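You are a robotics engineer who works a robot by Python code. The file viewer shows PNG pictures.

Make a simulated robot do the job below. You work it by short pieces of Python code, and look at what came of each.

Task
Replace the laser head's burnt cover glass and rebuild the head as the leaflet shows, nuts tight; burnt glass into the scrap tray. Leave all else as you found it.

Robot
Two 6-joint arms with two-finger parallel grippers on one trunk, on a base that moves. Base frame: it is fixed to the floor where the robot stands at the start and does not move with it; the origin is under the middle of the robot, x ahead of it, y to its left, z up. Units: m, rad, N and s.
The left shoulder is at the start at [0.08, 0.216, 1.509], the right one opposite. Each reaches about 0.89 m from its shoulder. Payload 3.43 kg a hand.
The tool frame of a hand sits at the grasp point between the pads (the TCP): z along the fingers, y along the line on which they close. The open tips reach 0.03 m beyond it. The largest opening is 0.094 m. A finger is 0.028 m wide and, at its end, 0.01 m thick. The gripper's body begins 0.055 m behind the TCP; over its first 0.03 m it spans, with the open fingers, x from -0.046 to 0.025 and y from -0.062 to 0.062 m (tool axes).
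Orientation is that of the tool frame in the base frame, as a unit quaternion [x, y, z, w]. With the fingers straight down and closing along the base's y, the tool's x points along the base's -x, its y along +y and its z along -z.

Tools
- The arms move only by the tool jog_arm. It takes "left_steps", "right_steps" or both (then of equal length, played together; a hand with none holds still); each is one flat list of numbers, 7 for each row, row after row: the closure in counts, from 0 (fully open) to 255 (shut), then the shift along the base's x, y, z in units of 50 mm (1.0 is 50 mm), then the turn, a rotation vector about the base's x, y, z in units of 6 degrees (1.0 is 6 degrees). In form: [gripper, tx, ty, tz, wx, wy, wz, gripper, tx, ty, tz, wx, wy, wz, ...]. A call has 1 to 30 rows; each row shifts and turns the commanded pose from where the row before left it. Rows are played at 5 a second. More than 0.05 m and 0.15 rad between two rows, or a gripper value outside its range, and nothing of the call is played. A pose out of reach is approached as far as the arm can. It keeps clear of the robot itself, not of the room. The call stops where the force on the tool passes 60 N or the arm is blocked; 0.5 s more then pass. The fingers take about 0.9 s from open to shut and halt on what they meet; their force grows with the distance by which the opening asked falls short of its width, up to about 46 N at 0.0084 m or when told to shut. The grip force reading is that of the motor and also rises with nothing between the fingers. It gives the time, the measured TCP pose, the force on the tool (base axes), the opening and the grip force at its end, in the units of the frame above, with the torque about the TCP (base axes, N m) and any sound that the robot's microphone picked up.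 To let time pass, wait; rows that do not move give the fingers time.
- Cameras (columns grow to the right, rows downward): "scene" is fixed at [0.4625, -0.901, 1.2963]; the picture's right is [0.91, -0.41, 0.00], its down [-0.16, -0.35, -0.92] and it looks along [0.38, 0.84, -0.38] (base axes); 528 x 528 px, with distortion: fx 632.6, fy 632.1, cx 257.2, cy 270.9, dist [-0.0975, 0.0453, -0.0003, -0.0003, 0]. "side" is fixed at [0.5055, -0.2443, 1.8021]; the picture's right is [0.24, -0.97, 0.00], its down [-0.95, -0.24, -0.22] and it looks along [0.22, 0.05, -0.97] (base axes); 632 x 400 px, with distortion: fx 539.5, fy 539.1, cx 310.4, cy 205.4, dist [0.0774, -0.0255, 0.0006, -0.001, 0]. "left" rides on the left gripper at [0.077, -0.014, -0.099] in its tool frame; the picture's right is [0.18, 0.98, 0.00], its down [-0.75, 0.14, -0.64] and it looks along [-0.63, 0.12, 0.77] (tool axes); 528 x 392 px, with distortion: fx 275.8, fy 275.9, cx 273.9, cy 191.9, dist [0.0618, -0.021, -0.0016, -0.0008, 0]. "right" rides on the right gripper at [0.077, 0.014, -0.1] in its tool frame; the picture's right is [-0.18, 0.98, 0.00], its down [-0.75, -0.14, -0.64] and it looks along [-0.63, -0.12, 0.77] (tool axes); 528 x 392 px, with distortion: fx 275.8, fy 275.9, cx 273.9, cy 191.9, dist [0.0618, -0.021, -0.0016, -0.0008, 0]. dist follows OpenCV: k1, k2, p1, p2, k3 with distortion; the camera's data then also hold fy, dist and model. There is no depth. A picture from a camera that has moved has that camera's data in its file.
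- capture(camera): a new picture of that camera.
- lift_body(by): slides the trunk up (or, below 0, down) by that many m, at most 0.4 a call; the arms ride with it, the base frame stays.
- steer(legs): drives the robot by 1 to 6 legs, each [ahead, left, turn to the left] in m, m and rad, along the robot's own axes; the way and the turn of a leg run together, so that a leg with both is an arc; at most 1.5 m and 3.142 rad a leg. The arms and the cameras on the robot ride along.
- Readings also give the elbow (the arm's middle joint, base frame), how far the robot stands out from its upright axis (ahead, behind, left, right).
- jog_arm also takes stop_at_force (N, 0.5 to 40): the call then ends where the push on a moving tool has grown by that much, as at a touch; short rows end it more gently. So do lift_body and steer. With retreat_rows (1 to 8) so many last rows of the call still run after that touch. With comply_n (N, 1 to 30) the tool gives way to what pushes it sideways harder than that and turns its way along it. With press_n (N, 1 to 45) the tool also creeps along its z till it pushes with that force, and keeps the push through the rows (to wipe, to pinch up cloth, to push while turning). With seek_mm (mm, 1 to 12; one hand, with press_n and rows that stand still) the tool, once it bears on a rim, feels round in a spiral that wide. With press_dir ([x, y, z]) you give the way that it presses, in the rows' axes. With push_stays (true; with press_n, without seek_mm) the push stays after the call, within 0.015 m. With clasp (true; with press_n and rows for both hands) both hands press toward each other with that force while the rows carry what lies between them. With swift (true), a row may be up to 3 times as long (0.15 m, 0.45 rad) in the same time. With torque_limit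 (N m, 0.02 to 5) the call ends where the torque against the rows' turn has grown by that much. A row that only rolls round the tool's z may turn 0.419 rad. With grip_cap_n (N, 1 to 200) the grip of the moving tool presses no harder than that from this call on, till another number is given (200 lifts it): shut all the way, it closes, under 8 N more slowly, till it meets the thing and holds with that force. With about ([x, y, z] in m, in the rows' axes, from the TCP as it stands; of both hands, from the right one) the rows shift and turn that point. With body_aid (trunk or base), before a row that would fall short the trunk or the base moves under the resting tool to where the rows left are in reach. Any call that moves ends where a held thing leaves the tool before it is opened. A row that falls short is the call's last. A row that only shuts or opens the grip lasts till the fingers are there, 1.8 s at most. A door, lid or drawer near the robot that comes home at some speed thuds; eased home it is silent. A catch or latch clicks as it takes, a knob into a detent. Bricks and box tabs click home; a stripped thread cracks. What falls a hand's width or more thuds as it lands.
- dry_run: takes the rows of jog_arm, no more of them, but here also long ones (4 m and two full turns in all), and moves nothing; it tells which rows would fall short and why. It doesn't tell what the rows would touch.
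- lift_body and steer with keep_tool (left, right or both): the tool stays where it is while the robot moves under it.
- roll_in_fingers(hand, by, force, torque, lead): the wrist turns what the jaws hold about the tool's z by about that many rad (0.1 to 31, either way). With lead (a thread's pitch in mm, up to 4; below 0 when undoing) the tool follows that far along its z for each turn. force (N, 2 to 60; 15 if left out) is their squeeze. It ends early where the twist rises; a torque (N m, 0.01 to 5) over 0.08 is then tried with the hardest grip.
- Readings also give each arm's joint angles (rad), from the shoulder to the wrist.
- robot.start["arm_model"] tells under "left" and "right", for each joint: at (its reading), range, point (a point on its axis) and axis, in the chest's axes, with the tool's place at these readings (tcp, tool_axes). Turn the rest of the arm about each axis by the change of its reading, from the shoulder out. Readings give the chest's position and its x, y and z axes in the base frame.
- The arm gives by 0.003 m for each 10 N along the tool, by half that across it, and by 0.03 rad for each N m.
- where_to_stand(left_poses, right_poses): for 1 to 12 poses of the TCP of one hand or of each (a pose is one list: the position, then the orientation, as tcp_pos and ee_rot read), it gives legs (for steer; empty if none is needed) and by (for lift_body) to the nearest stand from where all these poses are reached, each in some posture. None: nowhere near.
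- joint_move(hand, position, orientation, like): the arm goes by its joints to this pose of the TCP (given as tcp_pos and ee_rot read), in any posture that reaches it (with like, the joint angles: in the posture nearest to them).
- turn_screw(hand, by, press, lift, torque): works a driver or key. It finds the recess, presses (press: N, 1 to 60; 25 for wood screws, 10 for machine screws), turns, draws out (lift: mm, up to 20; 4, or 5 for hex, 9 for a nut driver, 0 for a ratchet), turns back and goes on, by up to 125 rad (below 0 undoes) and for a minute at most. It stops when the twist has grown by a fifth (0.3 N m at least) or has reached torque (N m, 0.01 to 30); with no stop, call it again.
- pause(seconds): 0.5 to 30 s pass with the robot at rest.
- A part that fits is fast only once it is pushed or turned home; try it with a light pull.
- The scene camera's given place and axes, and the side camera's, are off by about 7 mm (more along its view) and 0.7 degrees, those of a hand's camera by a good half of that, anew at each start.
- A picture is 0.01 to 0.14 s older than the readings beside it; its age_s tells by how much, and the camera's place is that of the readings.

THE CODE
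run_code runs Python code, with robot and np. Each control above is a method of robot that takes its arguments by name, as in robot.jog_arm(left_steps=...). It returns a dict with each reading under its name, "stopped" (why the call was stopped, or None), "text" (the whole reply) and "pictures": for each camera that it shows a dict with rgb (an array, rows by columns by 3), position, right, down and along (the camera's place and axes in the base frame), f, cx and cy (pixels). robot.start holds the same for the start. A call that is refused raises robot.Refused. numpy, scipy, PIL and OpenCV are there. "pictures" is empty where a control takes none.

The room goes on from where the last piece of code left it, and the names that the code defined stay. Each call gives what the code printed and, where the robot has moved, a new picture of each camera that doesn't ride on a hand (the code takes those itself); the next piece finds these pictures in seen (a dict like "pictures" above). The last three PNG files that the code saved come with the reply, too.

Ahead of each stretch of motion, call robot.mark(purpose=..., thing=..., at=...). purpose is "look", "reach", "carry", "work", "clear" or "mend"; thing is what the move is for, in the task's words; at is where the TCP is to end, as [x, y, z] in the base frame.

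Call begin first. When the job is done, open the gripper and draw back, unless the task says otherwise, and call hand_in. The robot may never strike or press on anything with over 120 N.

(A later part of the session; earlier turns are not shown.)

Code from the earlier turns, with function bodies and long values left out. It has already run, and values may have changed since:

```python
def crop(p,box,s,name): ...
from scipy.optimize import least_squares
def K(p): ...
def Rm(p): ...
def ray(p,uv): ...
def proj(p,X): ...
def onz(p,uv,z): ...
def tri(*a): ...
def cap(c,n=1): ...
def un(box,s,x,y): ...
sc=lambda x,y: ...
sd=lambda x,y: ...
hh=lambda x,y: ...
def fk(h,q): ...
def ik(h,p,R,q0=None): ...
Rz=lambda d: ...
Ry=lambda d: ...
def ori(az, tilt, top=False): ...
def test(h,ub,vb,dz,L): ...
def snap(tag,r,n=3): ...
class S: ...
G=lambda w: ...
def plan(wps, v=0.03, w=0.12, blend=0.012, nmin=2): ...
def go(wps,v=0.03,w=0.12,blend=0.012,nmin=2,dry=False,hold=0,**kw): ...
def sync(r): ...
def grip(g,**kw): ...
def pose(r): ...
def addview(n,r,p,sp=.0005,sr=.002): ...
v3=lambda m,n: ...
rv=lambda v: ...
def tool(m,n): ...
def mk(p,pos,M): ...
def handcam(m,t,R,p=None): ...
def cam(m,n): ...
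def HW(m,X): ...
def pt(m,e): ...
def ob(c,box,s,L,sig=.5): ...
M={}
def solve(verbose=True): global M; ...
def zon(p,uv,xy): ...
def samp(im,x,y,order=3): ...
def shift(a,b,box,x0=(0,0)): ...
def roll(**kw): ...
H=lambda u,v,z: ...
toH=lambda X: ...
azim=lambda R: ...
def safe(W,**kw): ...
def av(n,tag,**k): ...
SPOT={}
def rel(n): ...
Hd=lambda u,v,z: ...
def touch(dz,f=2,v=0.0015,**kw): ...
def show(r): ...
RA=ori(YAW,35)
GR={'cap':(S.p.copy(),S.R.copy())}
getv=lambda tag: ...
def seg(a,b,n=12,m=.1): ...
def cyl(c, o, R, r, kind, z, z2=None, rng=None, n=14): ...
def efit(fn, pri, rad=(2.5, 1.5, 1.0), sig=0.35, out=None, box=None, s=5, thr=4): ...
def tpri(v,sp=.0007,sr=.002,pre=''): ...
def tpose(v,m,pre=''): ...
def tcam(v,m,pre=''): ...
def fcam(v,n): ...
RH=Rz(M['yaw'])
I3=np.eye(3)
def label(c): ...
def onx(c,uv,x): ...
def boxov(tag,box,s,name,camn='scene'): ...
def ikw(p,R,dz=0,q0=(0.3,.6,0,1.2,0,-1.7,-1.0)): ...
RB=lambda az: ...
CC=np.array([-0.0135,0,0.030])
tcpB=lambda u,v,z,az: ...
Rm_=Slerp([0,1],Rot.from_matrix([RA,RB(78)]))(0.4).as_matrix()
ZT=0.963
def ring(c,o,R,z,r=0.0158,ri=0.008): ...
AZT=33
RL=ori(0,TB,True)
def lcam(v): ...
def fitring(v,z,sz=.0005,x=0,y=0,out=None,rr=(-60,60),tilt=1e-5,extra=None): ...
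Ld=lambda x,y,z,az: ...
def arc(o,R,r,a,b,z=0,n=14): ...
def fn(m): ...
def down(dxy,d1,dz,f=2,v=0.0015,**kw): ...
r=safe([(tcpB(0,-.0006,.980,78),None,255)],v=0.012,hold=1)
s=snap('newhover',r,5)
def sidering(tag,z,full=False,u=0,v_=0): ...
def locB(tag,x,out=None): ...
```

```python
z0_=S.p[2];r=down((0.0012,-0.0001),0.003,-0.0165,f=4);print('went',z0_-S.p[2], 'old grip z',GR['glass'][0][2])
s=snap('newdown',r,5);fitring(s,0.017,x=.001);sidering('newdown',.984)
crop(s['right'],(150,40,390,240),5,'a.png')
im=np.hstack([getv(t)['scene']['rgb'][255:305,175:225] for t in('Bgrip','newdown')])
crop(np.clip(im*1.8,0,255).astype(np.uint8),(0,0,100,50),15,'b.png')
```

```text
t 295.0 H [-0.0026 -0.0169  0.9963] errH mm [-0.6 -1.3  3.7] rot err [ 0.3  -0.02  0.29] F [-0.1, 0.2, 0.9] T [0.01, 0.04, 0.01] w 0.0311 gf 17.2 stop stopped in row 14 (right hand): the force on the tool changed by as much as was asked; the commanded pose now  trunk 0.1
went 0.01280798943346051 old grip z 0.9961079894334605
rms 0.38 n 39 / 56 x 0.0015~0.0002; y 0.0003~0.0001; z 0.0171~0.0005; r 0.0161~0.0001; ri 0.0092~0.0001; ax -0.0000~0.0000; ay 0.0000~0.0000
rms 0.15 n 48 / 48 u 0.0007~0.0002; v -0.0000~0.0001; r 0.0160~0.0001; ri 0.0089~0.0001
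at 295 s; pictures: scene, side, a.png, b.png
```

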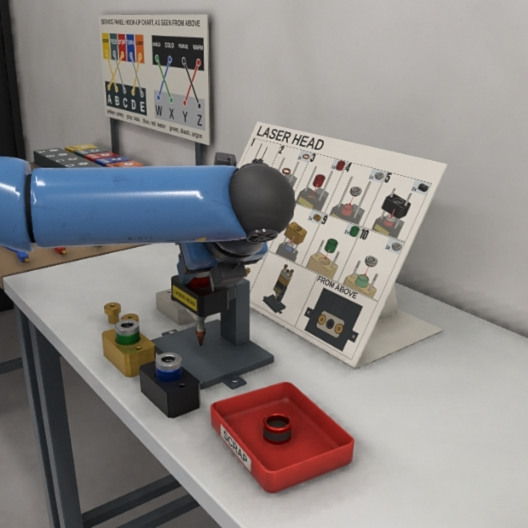

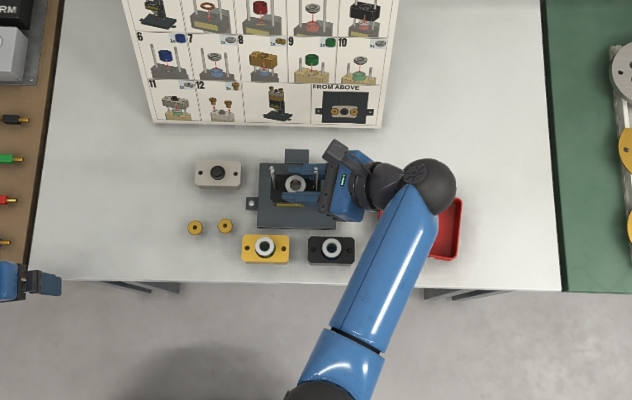

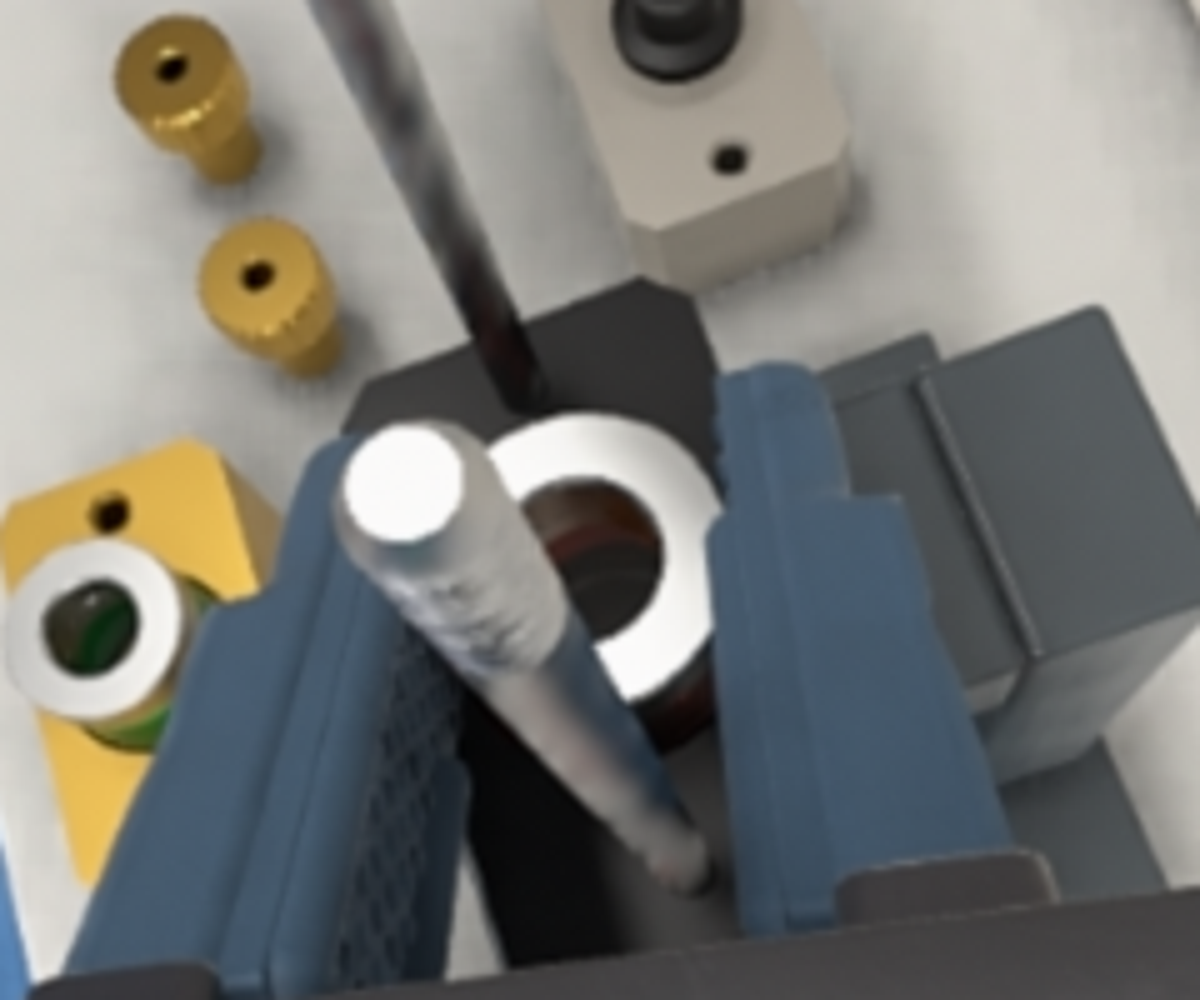

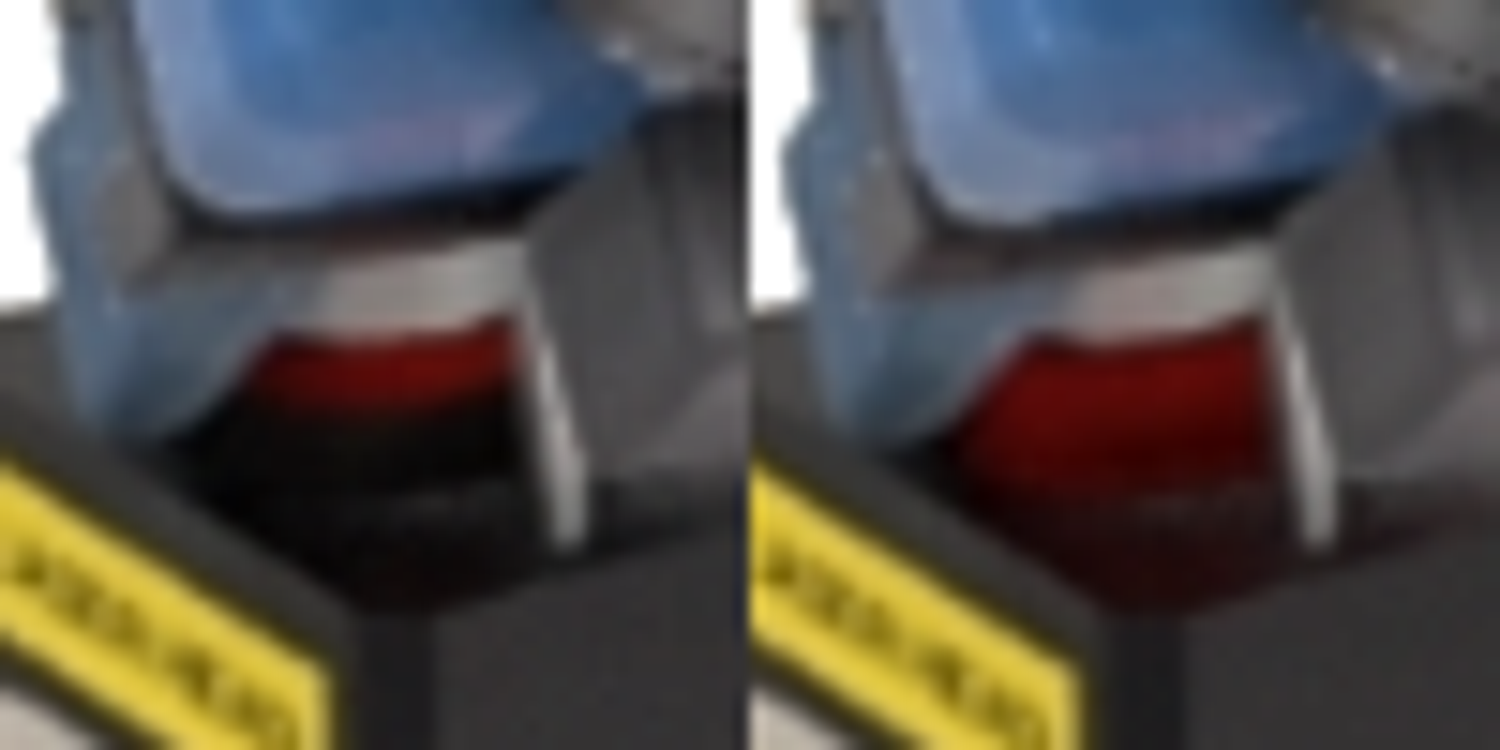

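```python
r=go([(S.p+Hd(-0.0006,0,0.0002),None,255)],nmin=1)
robot.mark(purpose='clear',thing='new cover glass',at=list(S.p+[0,0,.1]))
grip(G(0.044))
r=robot.lift_body(by=0.10);S.p=S.p+[0,0,.10];S.r=r;show(r)
s=snap('glassin',r);sidering('glassin',.984)
tb=SPOT['black'][0]+Hd(0.0005,0.0003,0.0003)
robot.mark(purpose='reach',thing='black block of the laser head',at=list(tb))
r=safe([(tcpB(-.016,-.07,1.075,78),None,G(0.055)),(H(-0.075,-0.08,1.05),Rm_,G(0.08)),(tb+[0,0,0.08],RA,0),(tb+[0,0,0.03],RA,0)],v=0.025,blend=0.008)
r=safe([(tb,RA,0)],v=0.01,hold=1)
s=snap('atblack2',r,5);sidering('atblack2',.984)
crop(s['right'],(0,0,528,392),2.5,'a.png')
im=np.hstack([getv(t)['scene']['rgb'][245:315,165:235] for t in('blackdown','atblack2')])
crop(np.clip(im*1.5,0,255).astype(np.uint8),(0,0,140,70),11,'b.png')
```

```text
t 295.6 H [-0.0026 -0.0169  0.9963] errH mm [ 0.  -1.3 -0.2] rot err [ 0.3  -0.02  0.29] F [-1.7, -0.2, 1.1] T [-0.01, 0.04, -0.01] w 0.0311 gf 17.6 stop  trunk 0.1
t 296.4 H [-0.002  -0.017   0.9958] errH mm [ 0.5 -1.3 -0.7] rot err [ 0.19 -0.06  0.19] F [-0.27, 0.07, 0.53] T [0.01, 0.02, -0.01] w 0.0442 gf 0.1 stop  trunk 0.1
t 298.2 H [-0.0024 -0.0147  1.0954] errH mm [ 0.2  1.  -1.1] rot err [ 0.3  -0.02  0.29] F [0.4, -0.7, 0.2] T [0.0, 0.01, -0.03] w 0.0442 gf 0.1 stop  trunk 0.0
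rms 0.43 n 23 / 48 u 0.0014~0.0003; v 0.0003~0.0003; r 0.0158~0.0003; ri 0.0084~0.0003
t 303.9 H [-0.0994 -0.0615  0.9184] errH mm [-1.9  0.2 -0.8] rot err [-0.06 -0.16  0.18] F [0.5, 0.4, -0.1] T [-0.01, 0.02, 0.0] w 0.094 gf 0.2 stop  trunk 0.0
t 305.4 H [-0.0983 -0.0617  0.886 ] errH mm [-0.8 -0.  -3.2] rot err [-0.08 -0.02  0.17] F [0.3, 0.0, -0.3] T [0.01, 0.0, 0.0] w 0.094 gf 0.1 stop  trunk 0.0
rms 0.12 n 48 / 48 u 0.0006~0.0001; v -0.0001~0.0001; r 0.0162~0.0001; ri 0.0087~0.0001
at 305 s; pictures: scene, side, a.png, b.png
```

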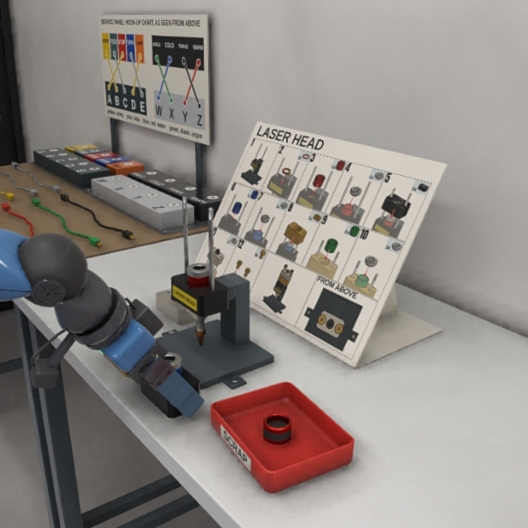

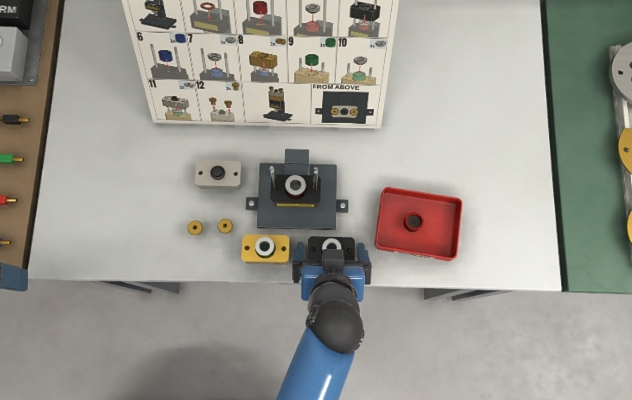

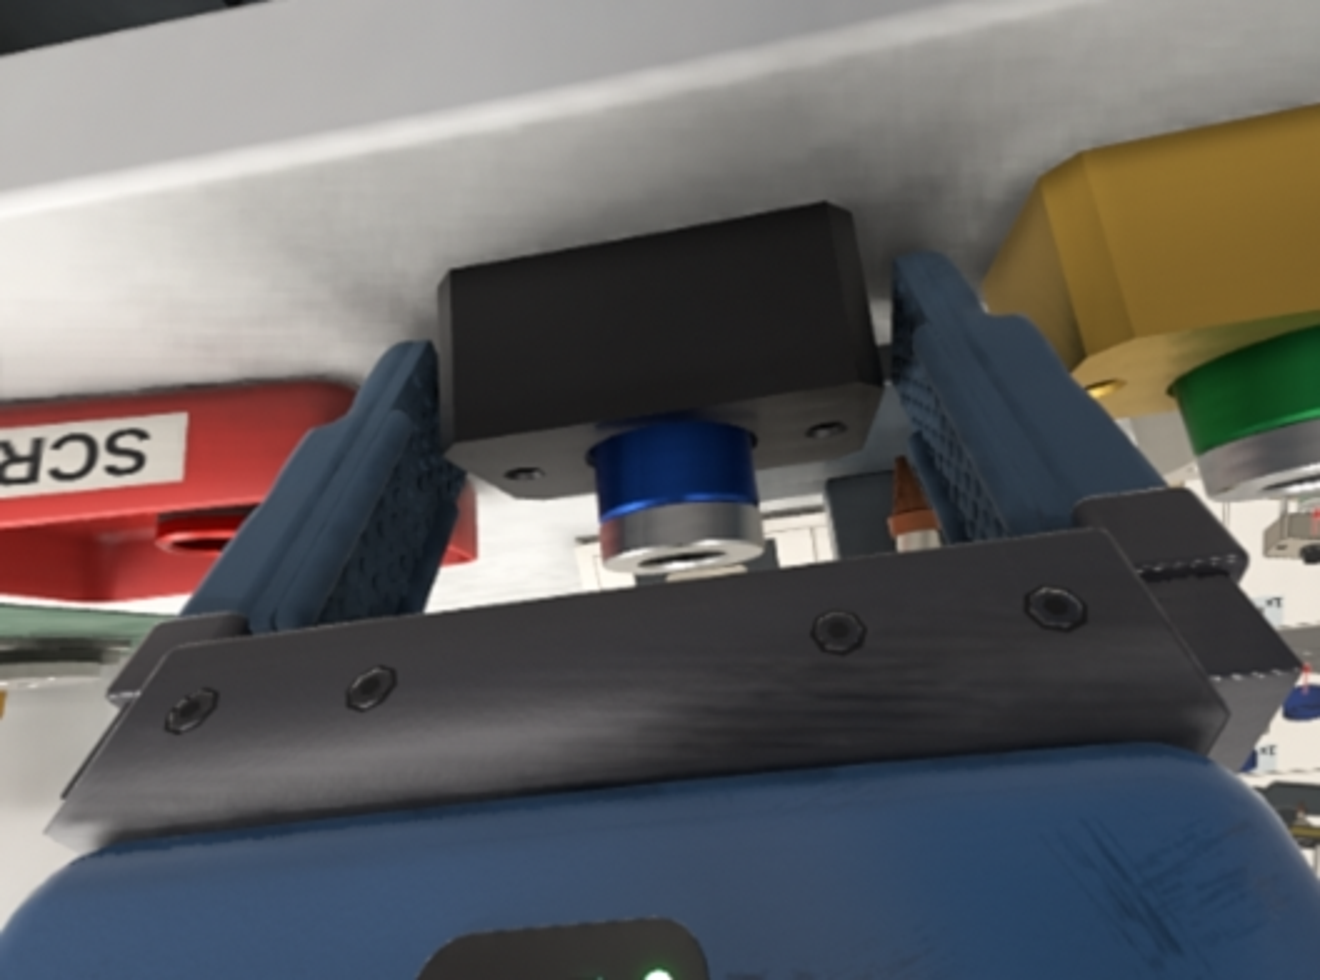

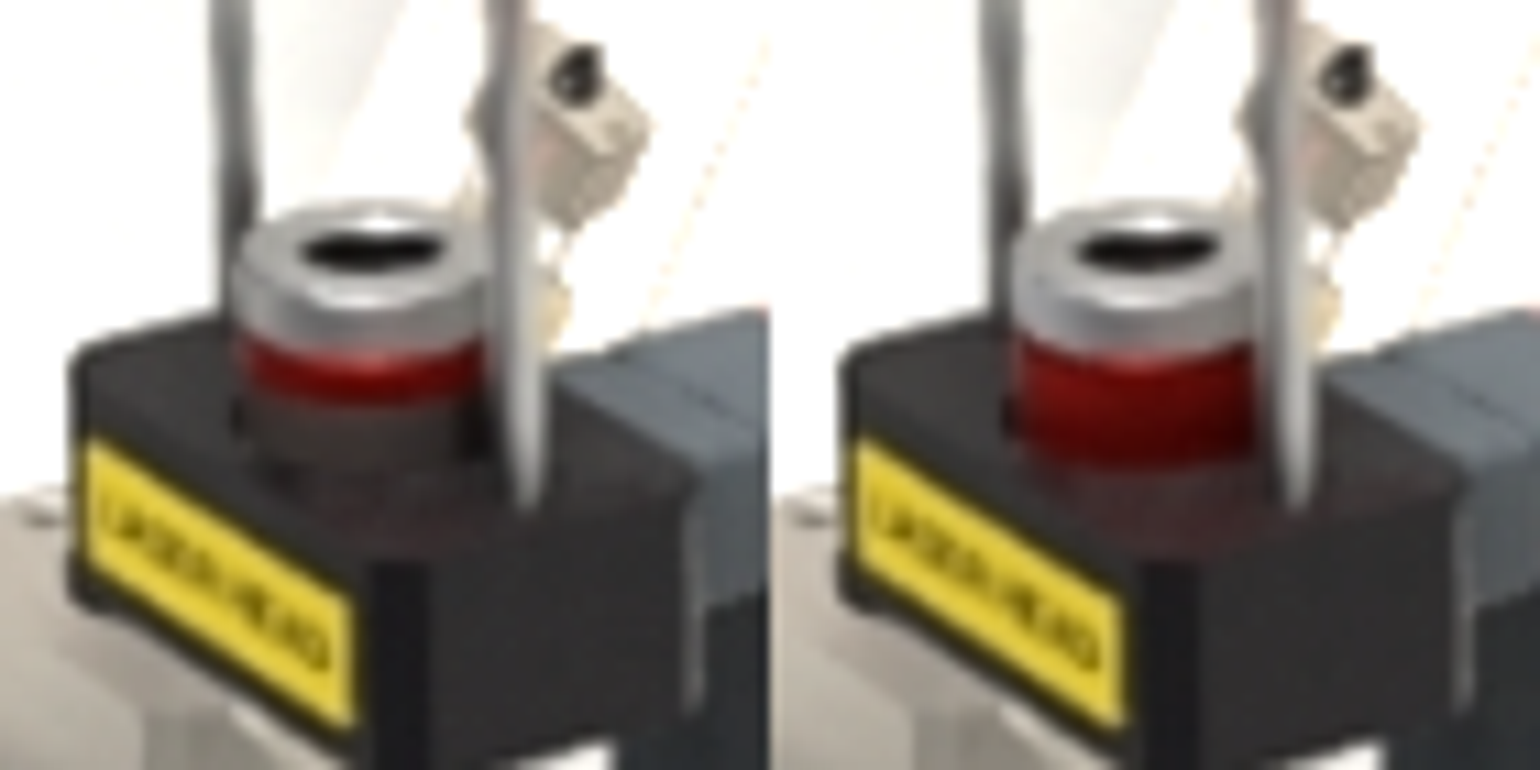

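```python
S.p=S.p+Hd(-0.0005,0,-0.0018)
r=go([(S.p+[0,0,0.0018],None,G(0.086))],nmin=1)
r=grip(255,grip_cap_n=25)
s=snap('blackgrip2',r);zt=S.p[2]
robot.mark(purpose='carry',thing='black block with its lens and spacer',at=list(GR['black'][0]))
r=safe([(H(-0.098,-0.062,0.98),None,255),(H(-0.092,-0.045,1.085),None,255),(H(-0.06,-0.012,1.129),None,255),(H(-0.0118,0,1.126),None,255),(H(-0.0118,0,1.119),None,255)],v=0.02,blend=.008,hold=2)
s=snap('blackhover',r,5)
def fitblock(tag,zb,h,out=None,scene=False):
    v=getv(tag);pr=tpri(v,sp=.0008);c2=fcam(v,'side');c0=fcam(v,'scene');a,b,cc=M['a'],M['b'],M['c']
    def fn(m):
        c=tcam(v,m);o=H(m['u'],m['v'],m['z']);R=RH@rv([m['au'],m['av'],m['az']]);B=lambda p,q,n=12:o+seg(p,q,n)@R.T
        L=[(c,B((-b,cc-a,0),(-b,a-cc,0),20)),(c,B((-b,cc-a,h),(-b,a-cc,h),20)),(c,B((cc-b,-a,0),(cc-b,-a,h*.4),6)),(c,B((cc-b,a,0),(cc-b,a,h*.4),6)),(c,B((-b,a-cc,0),(-b,a-cc,h))),(c,B((-b,cc-a,0),(-b,cc-a,h)))]
        for sg in(-1,1):
            L+=[(c,cyl(c,H(0,sg*M['s'],0),I3,.0027,k,max(1.022,ZLOW),1.054,n=10)) for k in'LR']
            L+=[(c2,B((.011,sg*a,h),(b-cc,sg*a,h),5)),(c2,B((b,sg*.022,h),(b,sg*(a-cc),h),8)),(c2,B((b,sg*(a-cc),h),(b-cc,sg*a,h),4))]
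        if scene: L+=[(c0,B((-b,a-cc,0),(-b,a-cc,h))),(c0,B((-b,a-cc,0),(-b,cc-a,0))),(c0,B((cc-b,-a,0),(b-cc,-a,0))),(c0,B((-b,cc-a,0),(-b,cc-a,h*.6),8))]
        return L
    return efit(fn,dict(**pr,u=(0,.002),v=(0,.002),z=(zb,.002),au=(0,.004),av=(0,.01),az=(0,.006)),out=out,rad=(3,2,1.2))
ZLOW=1.02
m1=fitblock('blackup',1.0858,.0348,out='c.png');m2=fitblock('blackhover',1.0785,.0348,out='b.png')
crop(s['right'],(0,0,528,392),2.5,'a.png')
```

```text
t 306.6 H [-0.0978 -0.062   0.8894] errH mm [ 0.2 -0.3  0.2] rot err [-0.08 -0.02  0.17] F [-0.5, 0.0, 0.2] T [0.02, 0.02, 0.01] w 0.0859 gf 0.0 stop  trunk 0.0
t 308.4 H [-0.0975 -0.0619  0.8891] errH mm [ 0.5 -0.2 -0.1] rot err [0.09 0.11 0.35] F [-0.58, -0.13, -0.04] T [-0.04, -0.02, -0.01] w 0.08 gf 22.9 stop  trunk 0.0
t 312.4 H [-0.0106  0.0001  1.1202] errH mm [1.2 0.1 1.2] rot err [-0.03  0.21  0.32] F [0.17, 0.15, -3.17] T [-0.01, 0.03, -0.02] w 0.08 gf 23.2 stop  trunk 0.0
rms 0.47 n 105 / 150 tu -0.0102~0.0009; tv 0.0009~0.0002; tz 1.1322~0.0019; r0 -0.0080~0.0035; r1 0.0103~0.0089; r2 -0.0002~0.0019; u 0.0004~0.0006; v 0.0003~0.0002; z 1.0914~0.0020; au 0.0052~0.0038; av -0.0269~0.0157; az -0.0002~0.0033
rms 0.49 n 111 / 150 tu -0.0102~0.0005; tv 0.0008~0.0002; tz 1.1288~0.0011; r0 -0.0025~0.0026; r1 0.0043~0.0052; r2 -0.0024~0.0034; u -0.0003~0.0004; v 0.0002~0.0001; z 1.0896~0.0012; au -0.0058~0.0038; av 0.0003~0.0081; az 0.0053~0.0039
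at 312 s; pictures: scene, side, c.png, b.png, a.png
```

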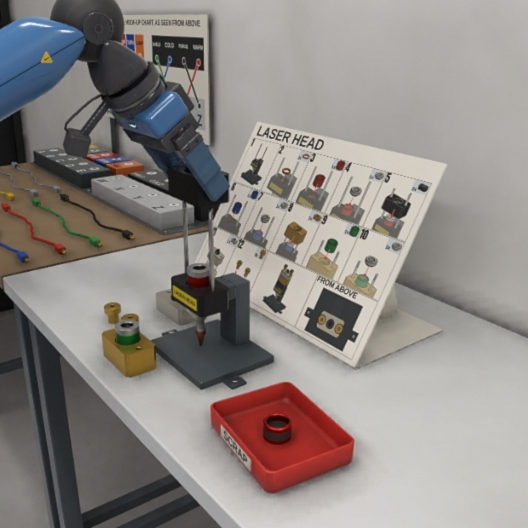

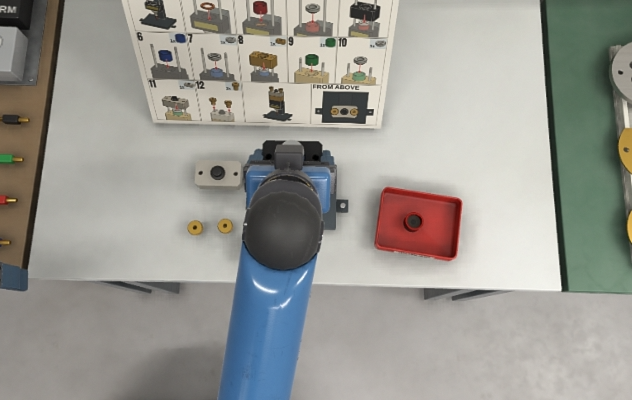

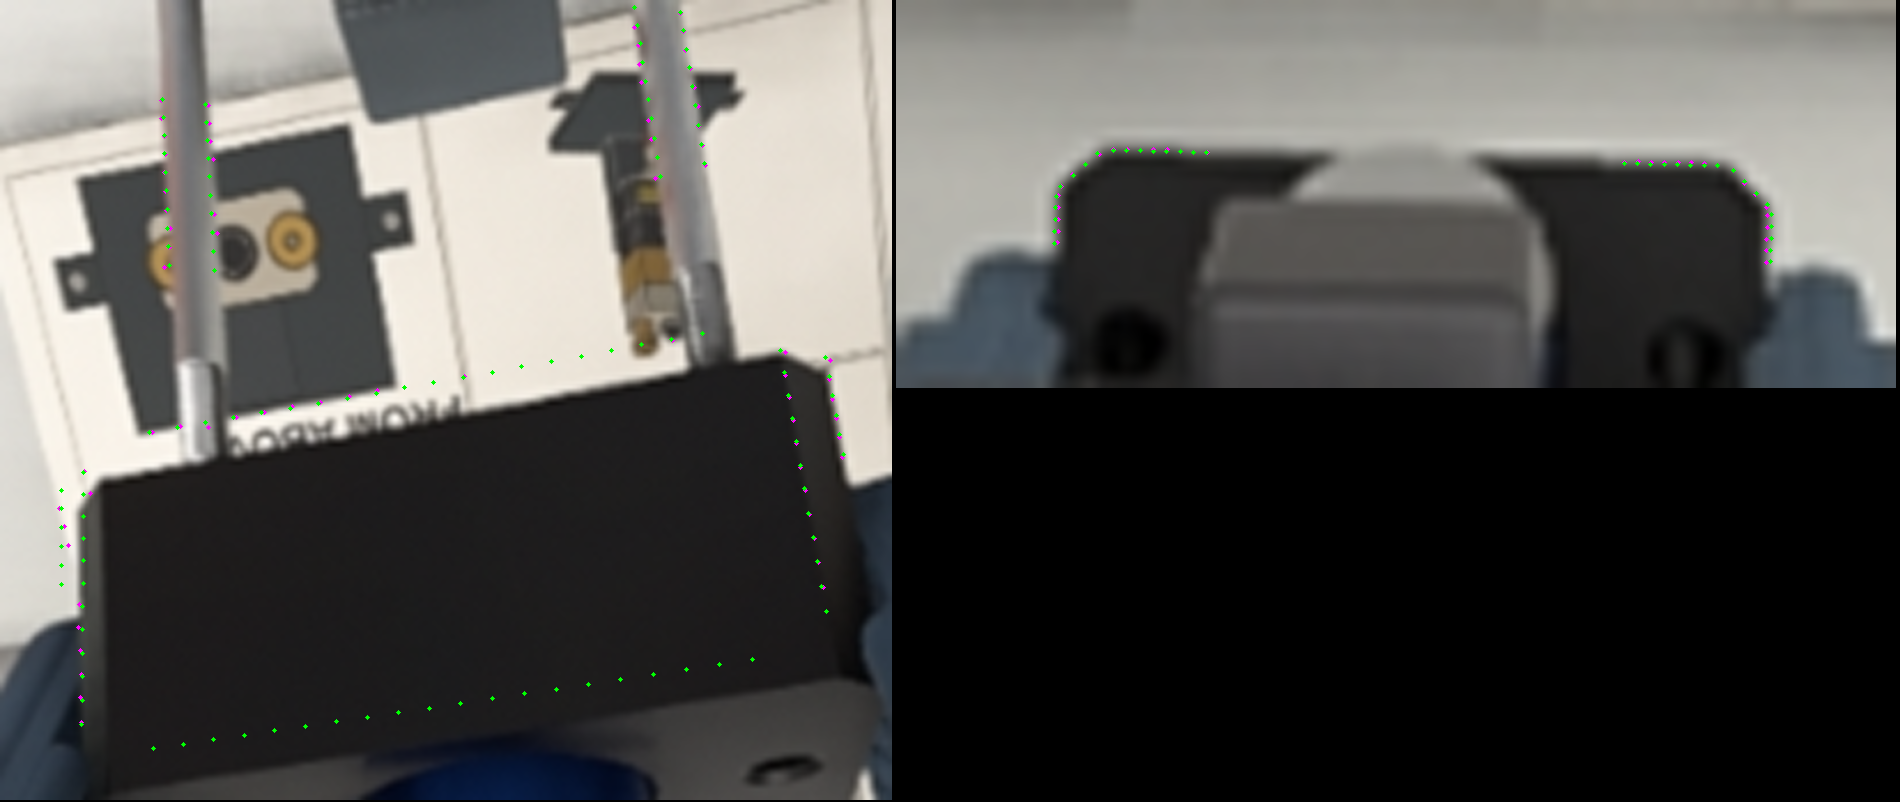

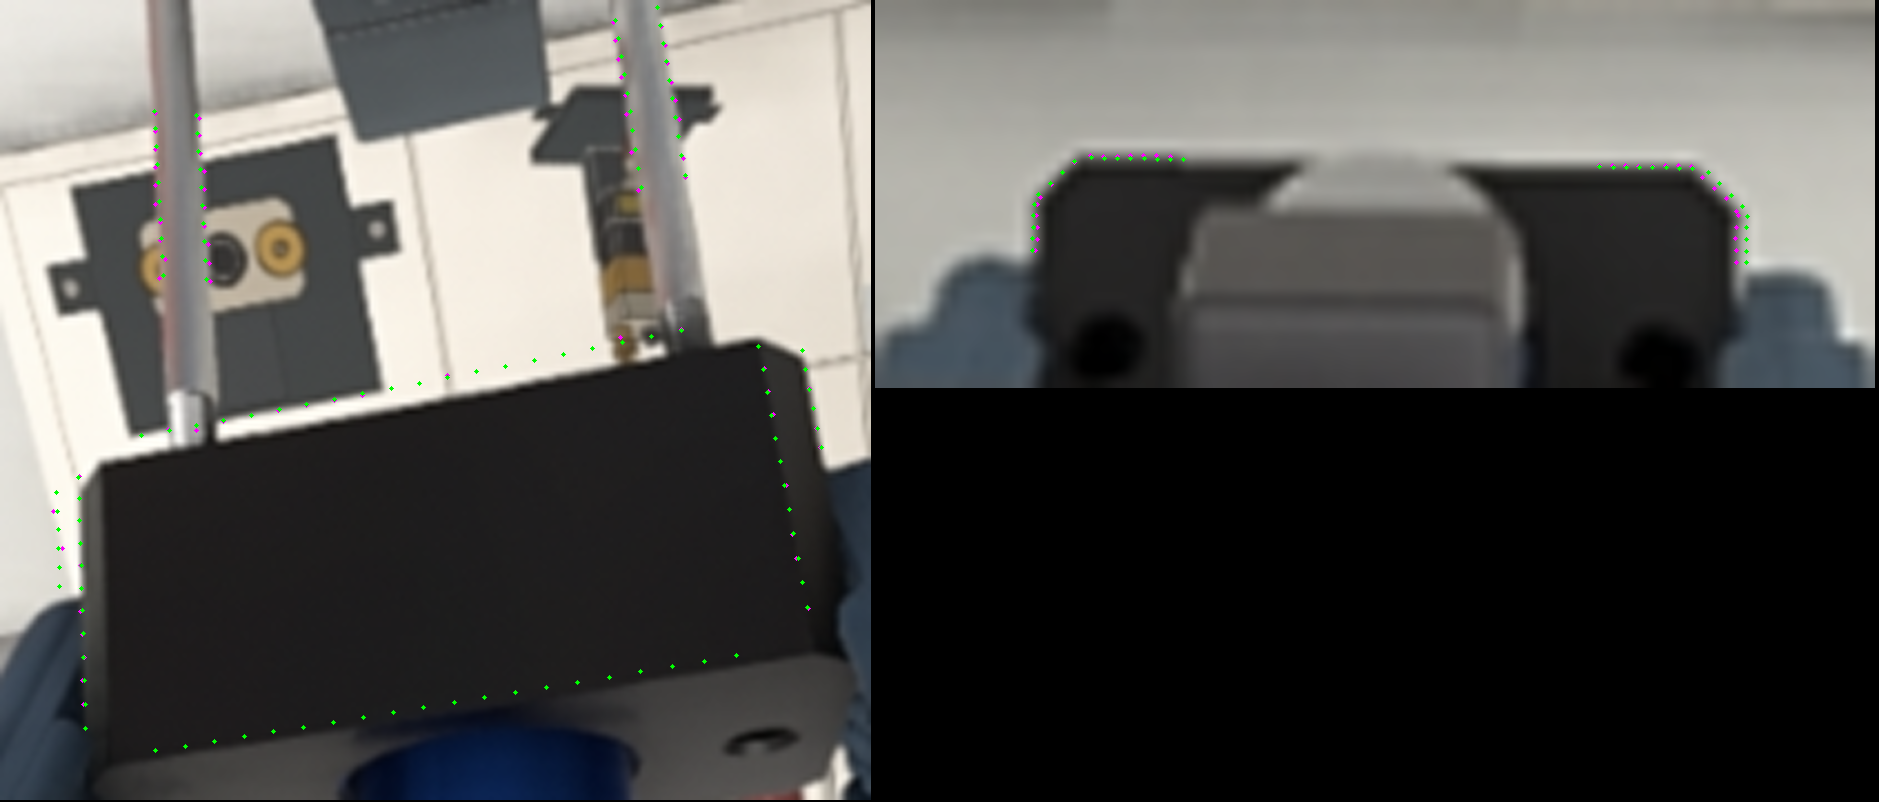

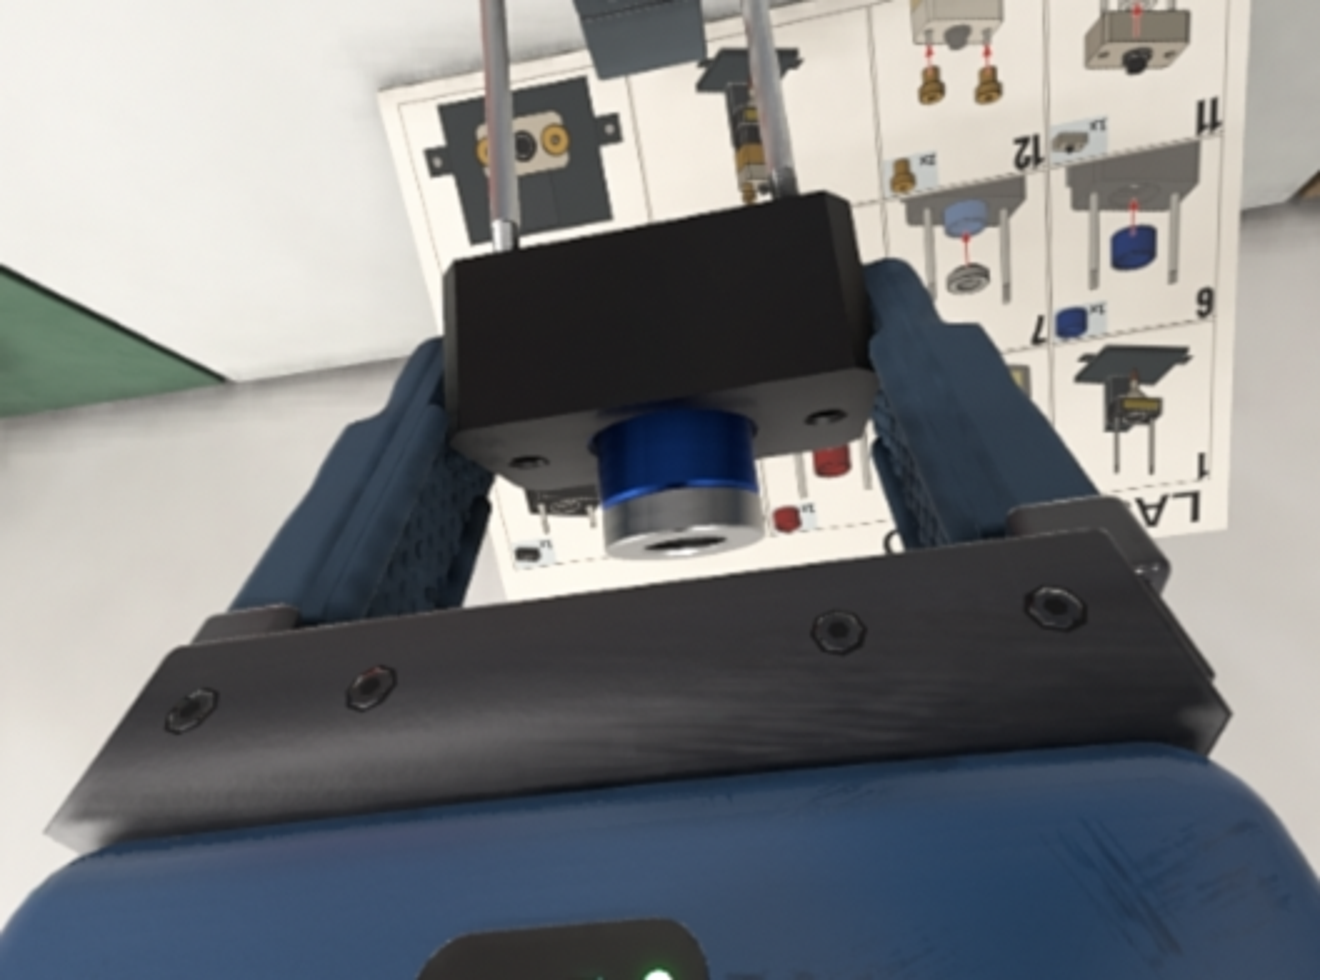

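```python
def fitblock(tag,pts,h,out=None,scene=False,zlow=1.022):
    v=getv(tag);pr=tpri(v,sp=.0006);c2=fcam(v,'side');c0=fcam(v,'scene');a,b,cc=M['a'],M['b'],M['c']
    c=handcam(M,v['t0'],v['R0']);X=np.array([(-b,cc-a,0),(-b,a-cc,0),(-b,cc-a,h),(-b,a-cc,h)]);q=np.array([un((0,0),2.5,*p) for p in pts])
    d=least_squares(lambda d:(proj(c,v['t0']+(X+d)@RH.T)-q).ravel(),[.012,0,-.04]).x
    def fn(m):
        c=tcam(v,m);o=H(m['tu']+m['du'],m['tv']+m['dv'],m['tz']+m['dz']);R=RH@rv([m['au'],m['av'],m['az']]);B=lambda p,q,n=12:o+seg(p,q,n)@R.T
        L=[(c,B((-b,cc-a,0),(-b,a-cc,0),20)),(c,B((-b,cc-a,h),(-b,a-cc,h),20)),(c,B((cc-b,-a,0),(cc-b,-a,h*.4),6)),(c,B((cc-b,a,0),(cc-b,a,h*.4),6)),(c,B((-b,a-cc,0),(-b,a-cc,h))),(c,B((-b,cc-a,0),(-b,cc-a,h)))]
        for sg in(-1,1):
            L+=[(c,cyl(c,H(0,sg*M['s'],0),I3,.0027,k,zlow,1.054,n=10)) for k in'LR']
            L+=[(c2,B((.011,sg*a,h),(b-cc,sg*a,h),5)),(c2,B((b,sg*.022,h),(b,sg*(a-cc),h),8)),(c2,B((b,sg*(a-cc),h),(b-cc,sg*a,h),4))]
        if scene: L+=[(c0,B((-b,a-cc,0),(-b,a-cc,h))),(c0,B((-b,a-cc,0),(-b,cc-a,0))),(c0,B((cc-b,-a,0),(b-cc,-a,0))),(c0,B((-b,cc-a,0),(-b,cc-a,h*.6),8))]
        return L
    pr['tz']=(pr['tz'][0],.0002)
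    m=efit(fn,dict(**pr,du=(d[0],.001),dv=(d[1],.001),dz=(d[2],.001),au=(0,.004),av=(0,.006),az=(0,.006)),out=out,rad=(1.8,1.3,1))
    print('  ==>',tag,'block bottom centre',np.array([m['tu']+m['du'],m['tv']+m['dv'],m['tz']+m['dz']]),'tilt deg',np.degrees([m['au'],m['av'],m['az']]).round(2));return m
m1=fitblock('blackup',[(456,264),(825,194),(463,430),(856,368)],.0348);m2=fitblock('blackhover',[(456,260),(825,191),(463,428),(856,365)],.0348,out='b.png')
print(toH(S.p))
```

```text
rms 0.34 n 139 / 150 tu -0.0121~0.0002; tv 0.0003~0.0001; tz 1.1265~0.0002; r0 -0.0006~0.0014; r1 0.0013~0.0022; r2 0.0002~0.0019; du 0.0137~0.0001; dv 0.0001~0.0001; dz -0.0392~0.0001; au -0.0007~0.0022; av -0.0106~0.0039; az -0.0016~0.0028
  ==> blackup block bottom centre [0.0016 0.0004 1.0872] tilt deg [-0.04 -0.61 -0.09]
rms 0.32 n 137 / 150 tu -0.0104~0.0002; tv 0.0008~0.0002; tz 1.1198~0.0003; r0 -0.0041~0.0020; r1 0.0033~0.0033; r2 -0.0017~0.0026; du 0.0137~0.0002; dv 0.0001~0.0001; dz -0.0396~0.0001; au -0.0019~0.0026; av -0.0049~0.0041; az 0.0063~0.0033
  ==> blackhover block bottom centre [0.0033 0.0009 1.0802] tilt deg [-0.11 -0.28  0.36]
[-0.0118  0.      1.119 ]
at 312 s; pictures: b.png
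```

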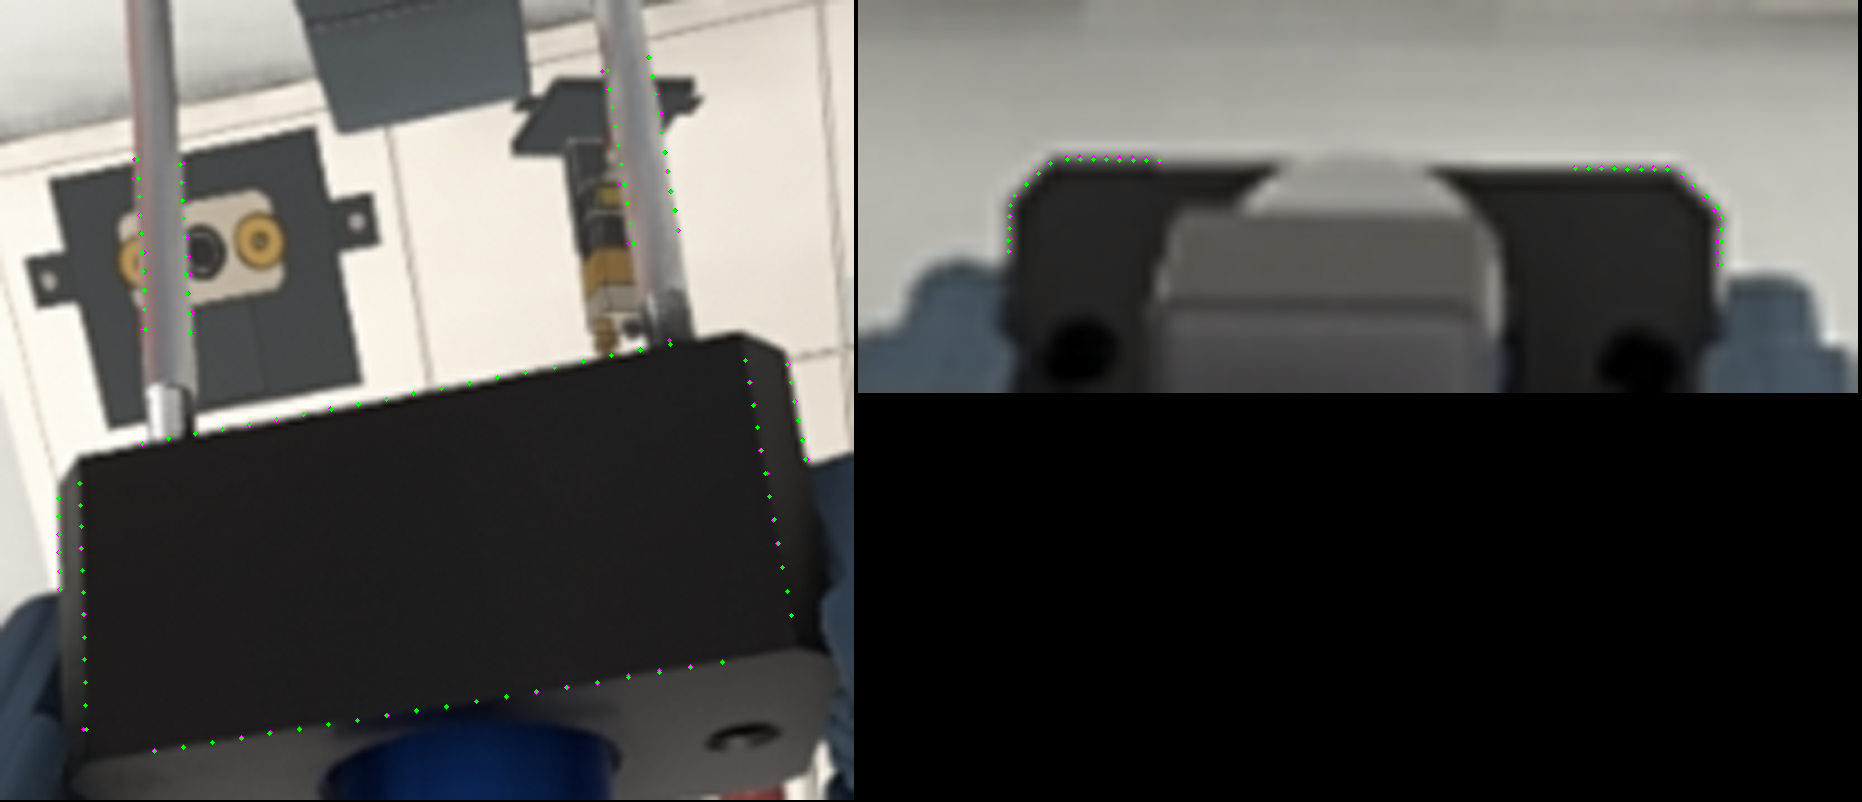

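```python
def sideblock(tag,zt,holes=True):
    c2=fcam(getv(tag),'side');a,b,cc=M['a'],M['b'],M['c']
    def fn(m):
        o=H(m['u'],m['v'],zt);R=RH@rv([0,0,m['az']]);B=lambda p,q,n=12:o+seg(p,q,n)@R.T;L=[];e=m['e']
        for sg in(-1,1):
            L+=[(c2,B((.011,sg*(a+e),0),(b-cc,sg*(a+e),0),5)),(c2,B((b+e,sg*.022,0),(b+e,sg*(a-cc),0),8))]
        return L
    m=efit(fn,dict(u=(0.001,.003),v=(0,.003),az=(0,.02),e=(0,.0004)),rad=(2,1,1))
    if holes:
        efit(lambda m:[(c2,arc(H(m['u'],m['v'],zt)+RH@rv([0,0,m['az']])@[0,sg*.031,0],RH,m['r'],0,340,n=18)) for sg in(-1,1)],dict(u=(m['u'],.003),v=(m['v'],.003),az=(0,.02),r=(.0042,.0005)),rad=(1.2,1))
for t,z in [('golddown',.9978),('atblack',.9978),('atgold',1.0325),('atcap',1.059)]: print(t);sideblock(t,z,False)
for t,z in [('blackup',1.121),('blackhover',1.114),('goldup',1.1205),('capup',1.115)]: print(t);sideblock(t,z)
im=np.hstack([getv(t)['scene']['rgb'][165:235,160:235] for t in('blackup','blackhover')])
crop(np.clip(im*2.2,0,255).astype(np.uint8),(0,0,150,70),11,'b.png')
```

```text
golddown
rms 0.27 n 24 / 26 u 0.0010~0.0003; v -0.0001~0.0002; az -0.0097~0.0063; e -0.0006~0.0002
atblack
rms 0.25 n 25 / 26 u 0.0012~0.0003; v -0.0002~0.0002; az -0.0111~0.0066; e -0.0008~0.0002
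atgold
rms 0.05 n 26 / 26 u 0.0005~0.0002; v 0.0001~0.0002; az -0.0027~0.0047; e 0.0002~0.0002
atcap
rms 0.1 n 25 / 26 u 0.0009~0.0002; v 0.0006~0.0002; az -0.0011~0.0046; e 0.0002~0.0002
blackup
rms 0.06 n 26 / 26 u 0.0018~0.0002; v 0.0004~0.0002; az 0.0009~0.0043; e -0.0001~0.0001
rms 0.28 n 34 / 36 u 0.0013~0.0002; v 0.0007~0.0001; az 0.0034~0.0048; r 0.0044~0.0001
blackhover
rms 0.08 n 26 / 26 u 0.0039~0.0002; v 0.0012~0.0002; az 0.0055~0.0043; e -0.0002~0.0001
rms 0.27 n 33 / 36 u 0.0031~0.0001; v 0.0013~0.0001; az 0.0012~0.0043; r 0.0042~0.0001
goldup
rms 0.03 n 26 / 26 u 0.0029~0.0002; v 0.0004~0.0002; az 0.0004~0.0042; e 0.0000~0.0001
rms 0.18 n 36 / 36 u 0.0028~0.0001; v 0.0002~0.0001; az 0.0024~0.0042; r 0.0041~0.0001
capup
rms 0.1 n 26 / 26 u 0.0003~0.0002; v -0.0001~0.0002; az 0.0011~0.0043; e 0.0004~0.0002
rms 0.41 n 29 / 36 u -0.0003~0.0002; v -0.0003~0.0002; az -0.0026~0.0051; r 0.0047~0.0001
at 312 s; pictures: b.png
```

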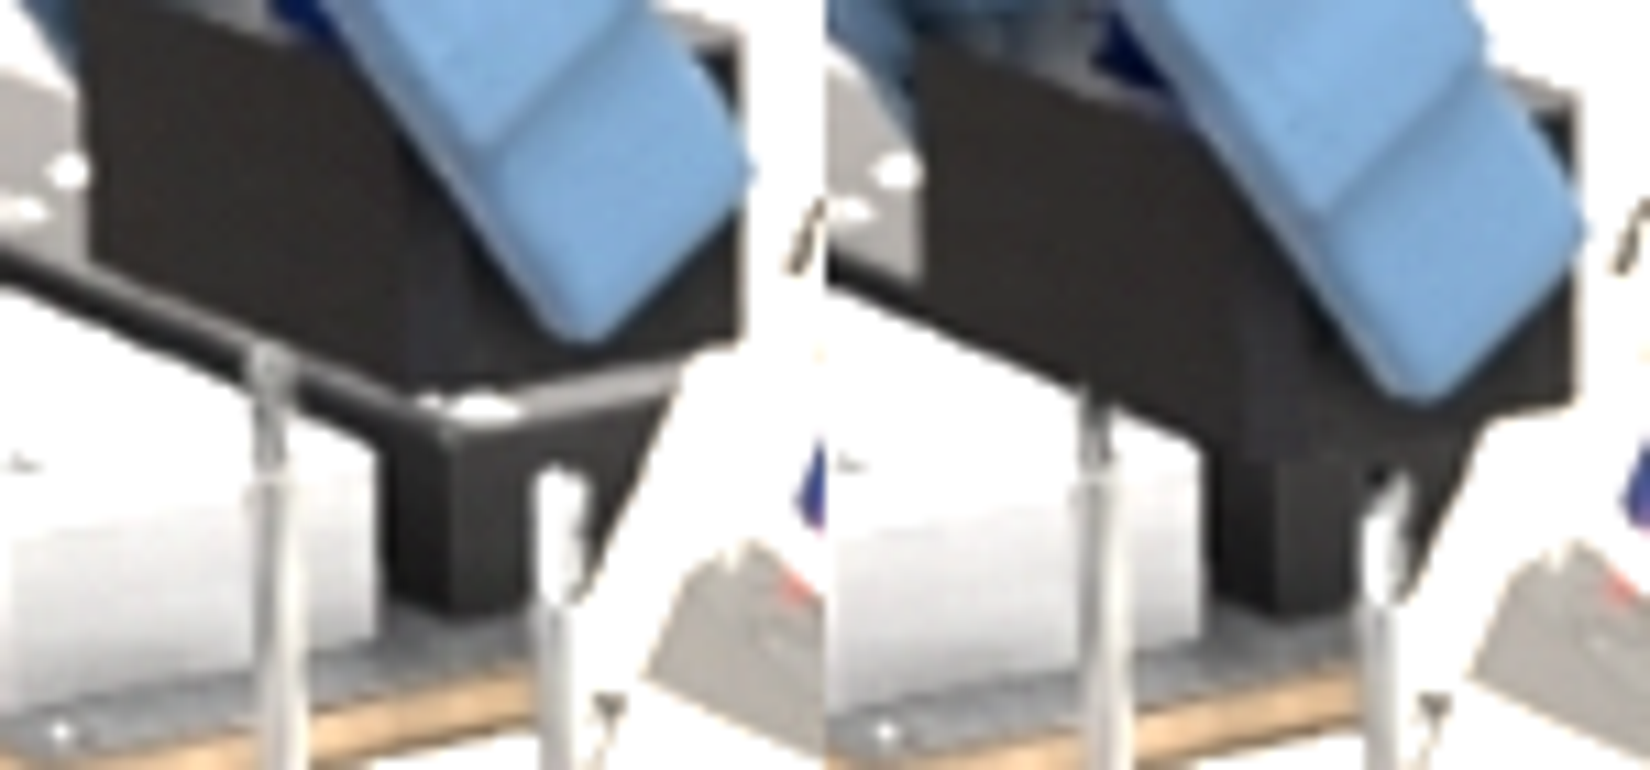

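```python
z0_=S.p[2];r=down((-0.0029,-0.001),0.002,-0.02,f=3,v=0.002);print('went',z0_-S.p[2])
s=snap('blackon',r,5);sideblock('blackon',1.114-(z0_-S.p[2]))
crop(s['right'],(0,0,528,392),2.5,'a.png')
```

```text
t 314.4 H [-0.0126  0.0006  1.1134] errH mm [ 2.1  1.6 14.4] rot err [-0.03  0.21  0.32] F [0.3, 0.8, -3.2] T [-0.04, 0.03, -0.02] w 0.08 gf 22.9 stop stopped in row 7 (right hand): the force on the tool changed by as much as was asked; the commanded pose now l trunk 0.0
went 0.005600000000000049
rms 0.03 n 26 / 26 u -0.0001~0.0002; v 0.0003~0.0002; az 0.0098~0.0043; e 0.0001~0.0001
rms 0.29 n 31 / 36 u -0.0005~0.0001; v 0.0003~0.0001; az 0.0035~0.0045; r 0.0043~0.0001
at 314 s; pictures: scene, side, a.png
```

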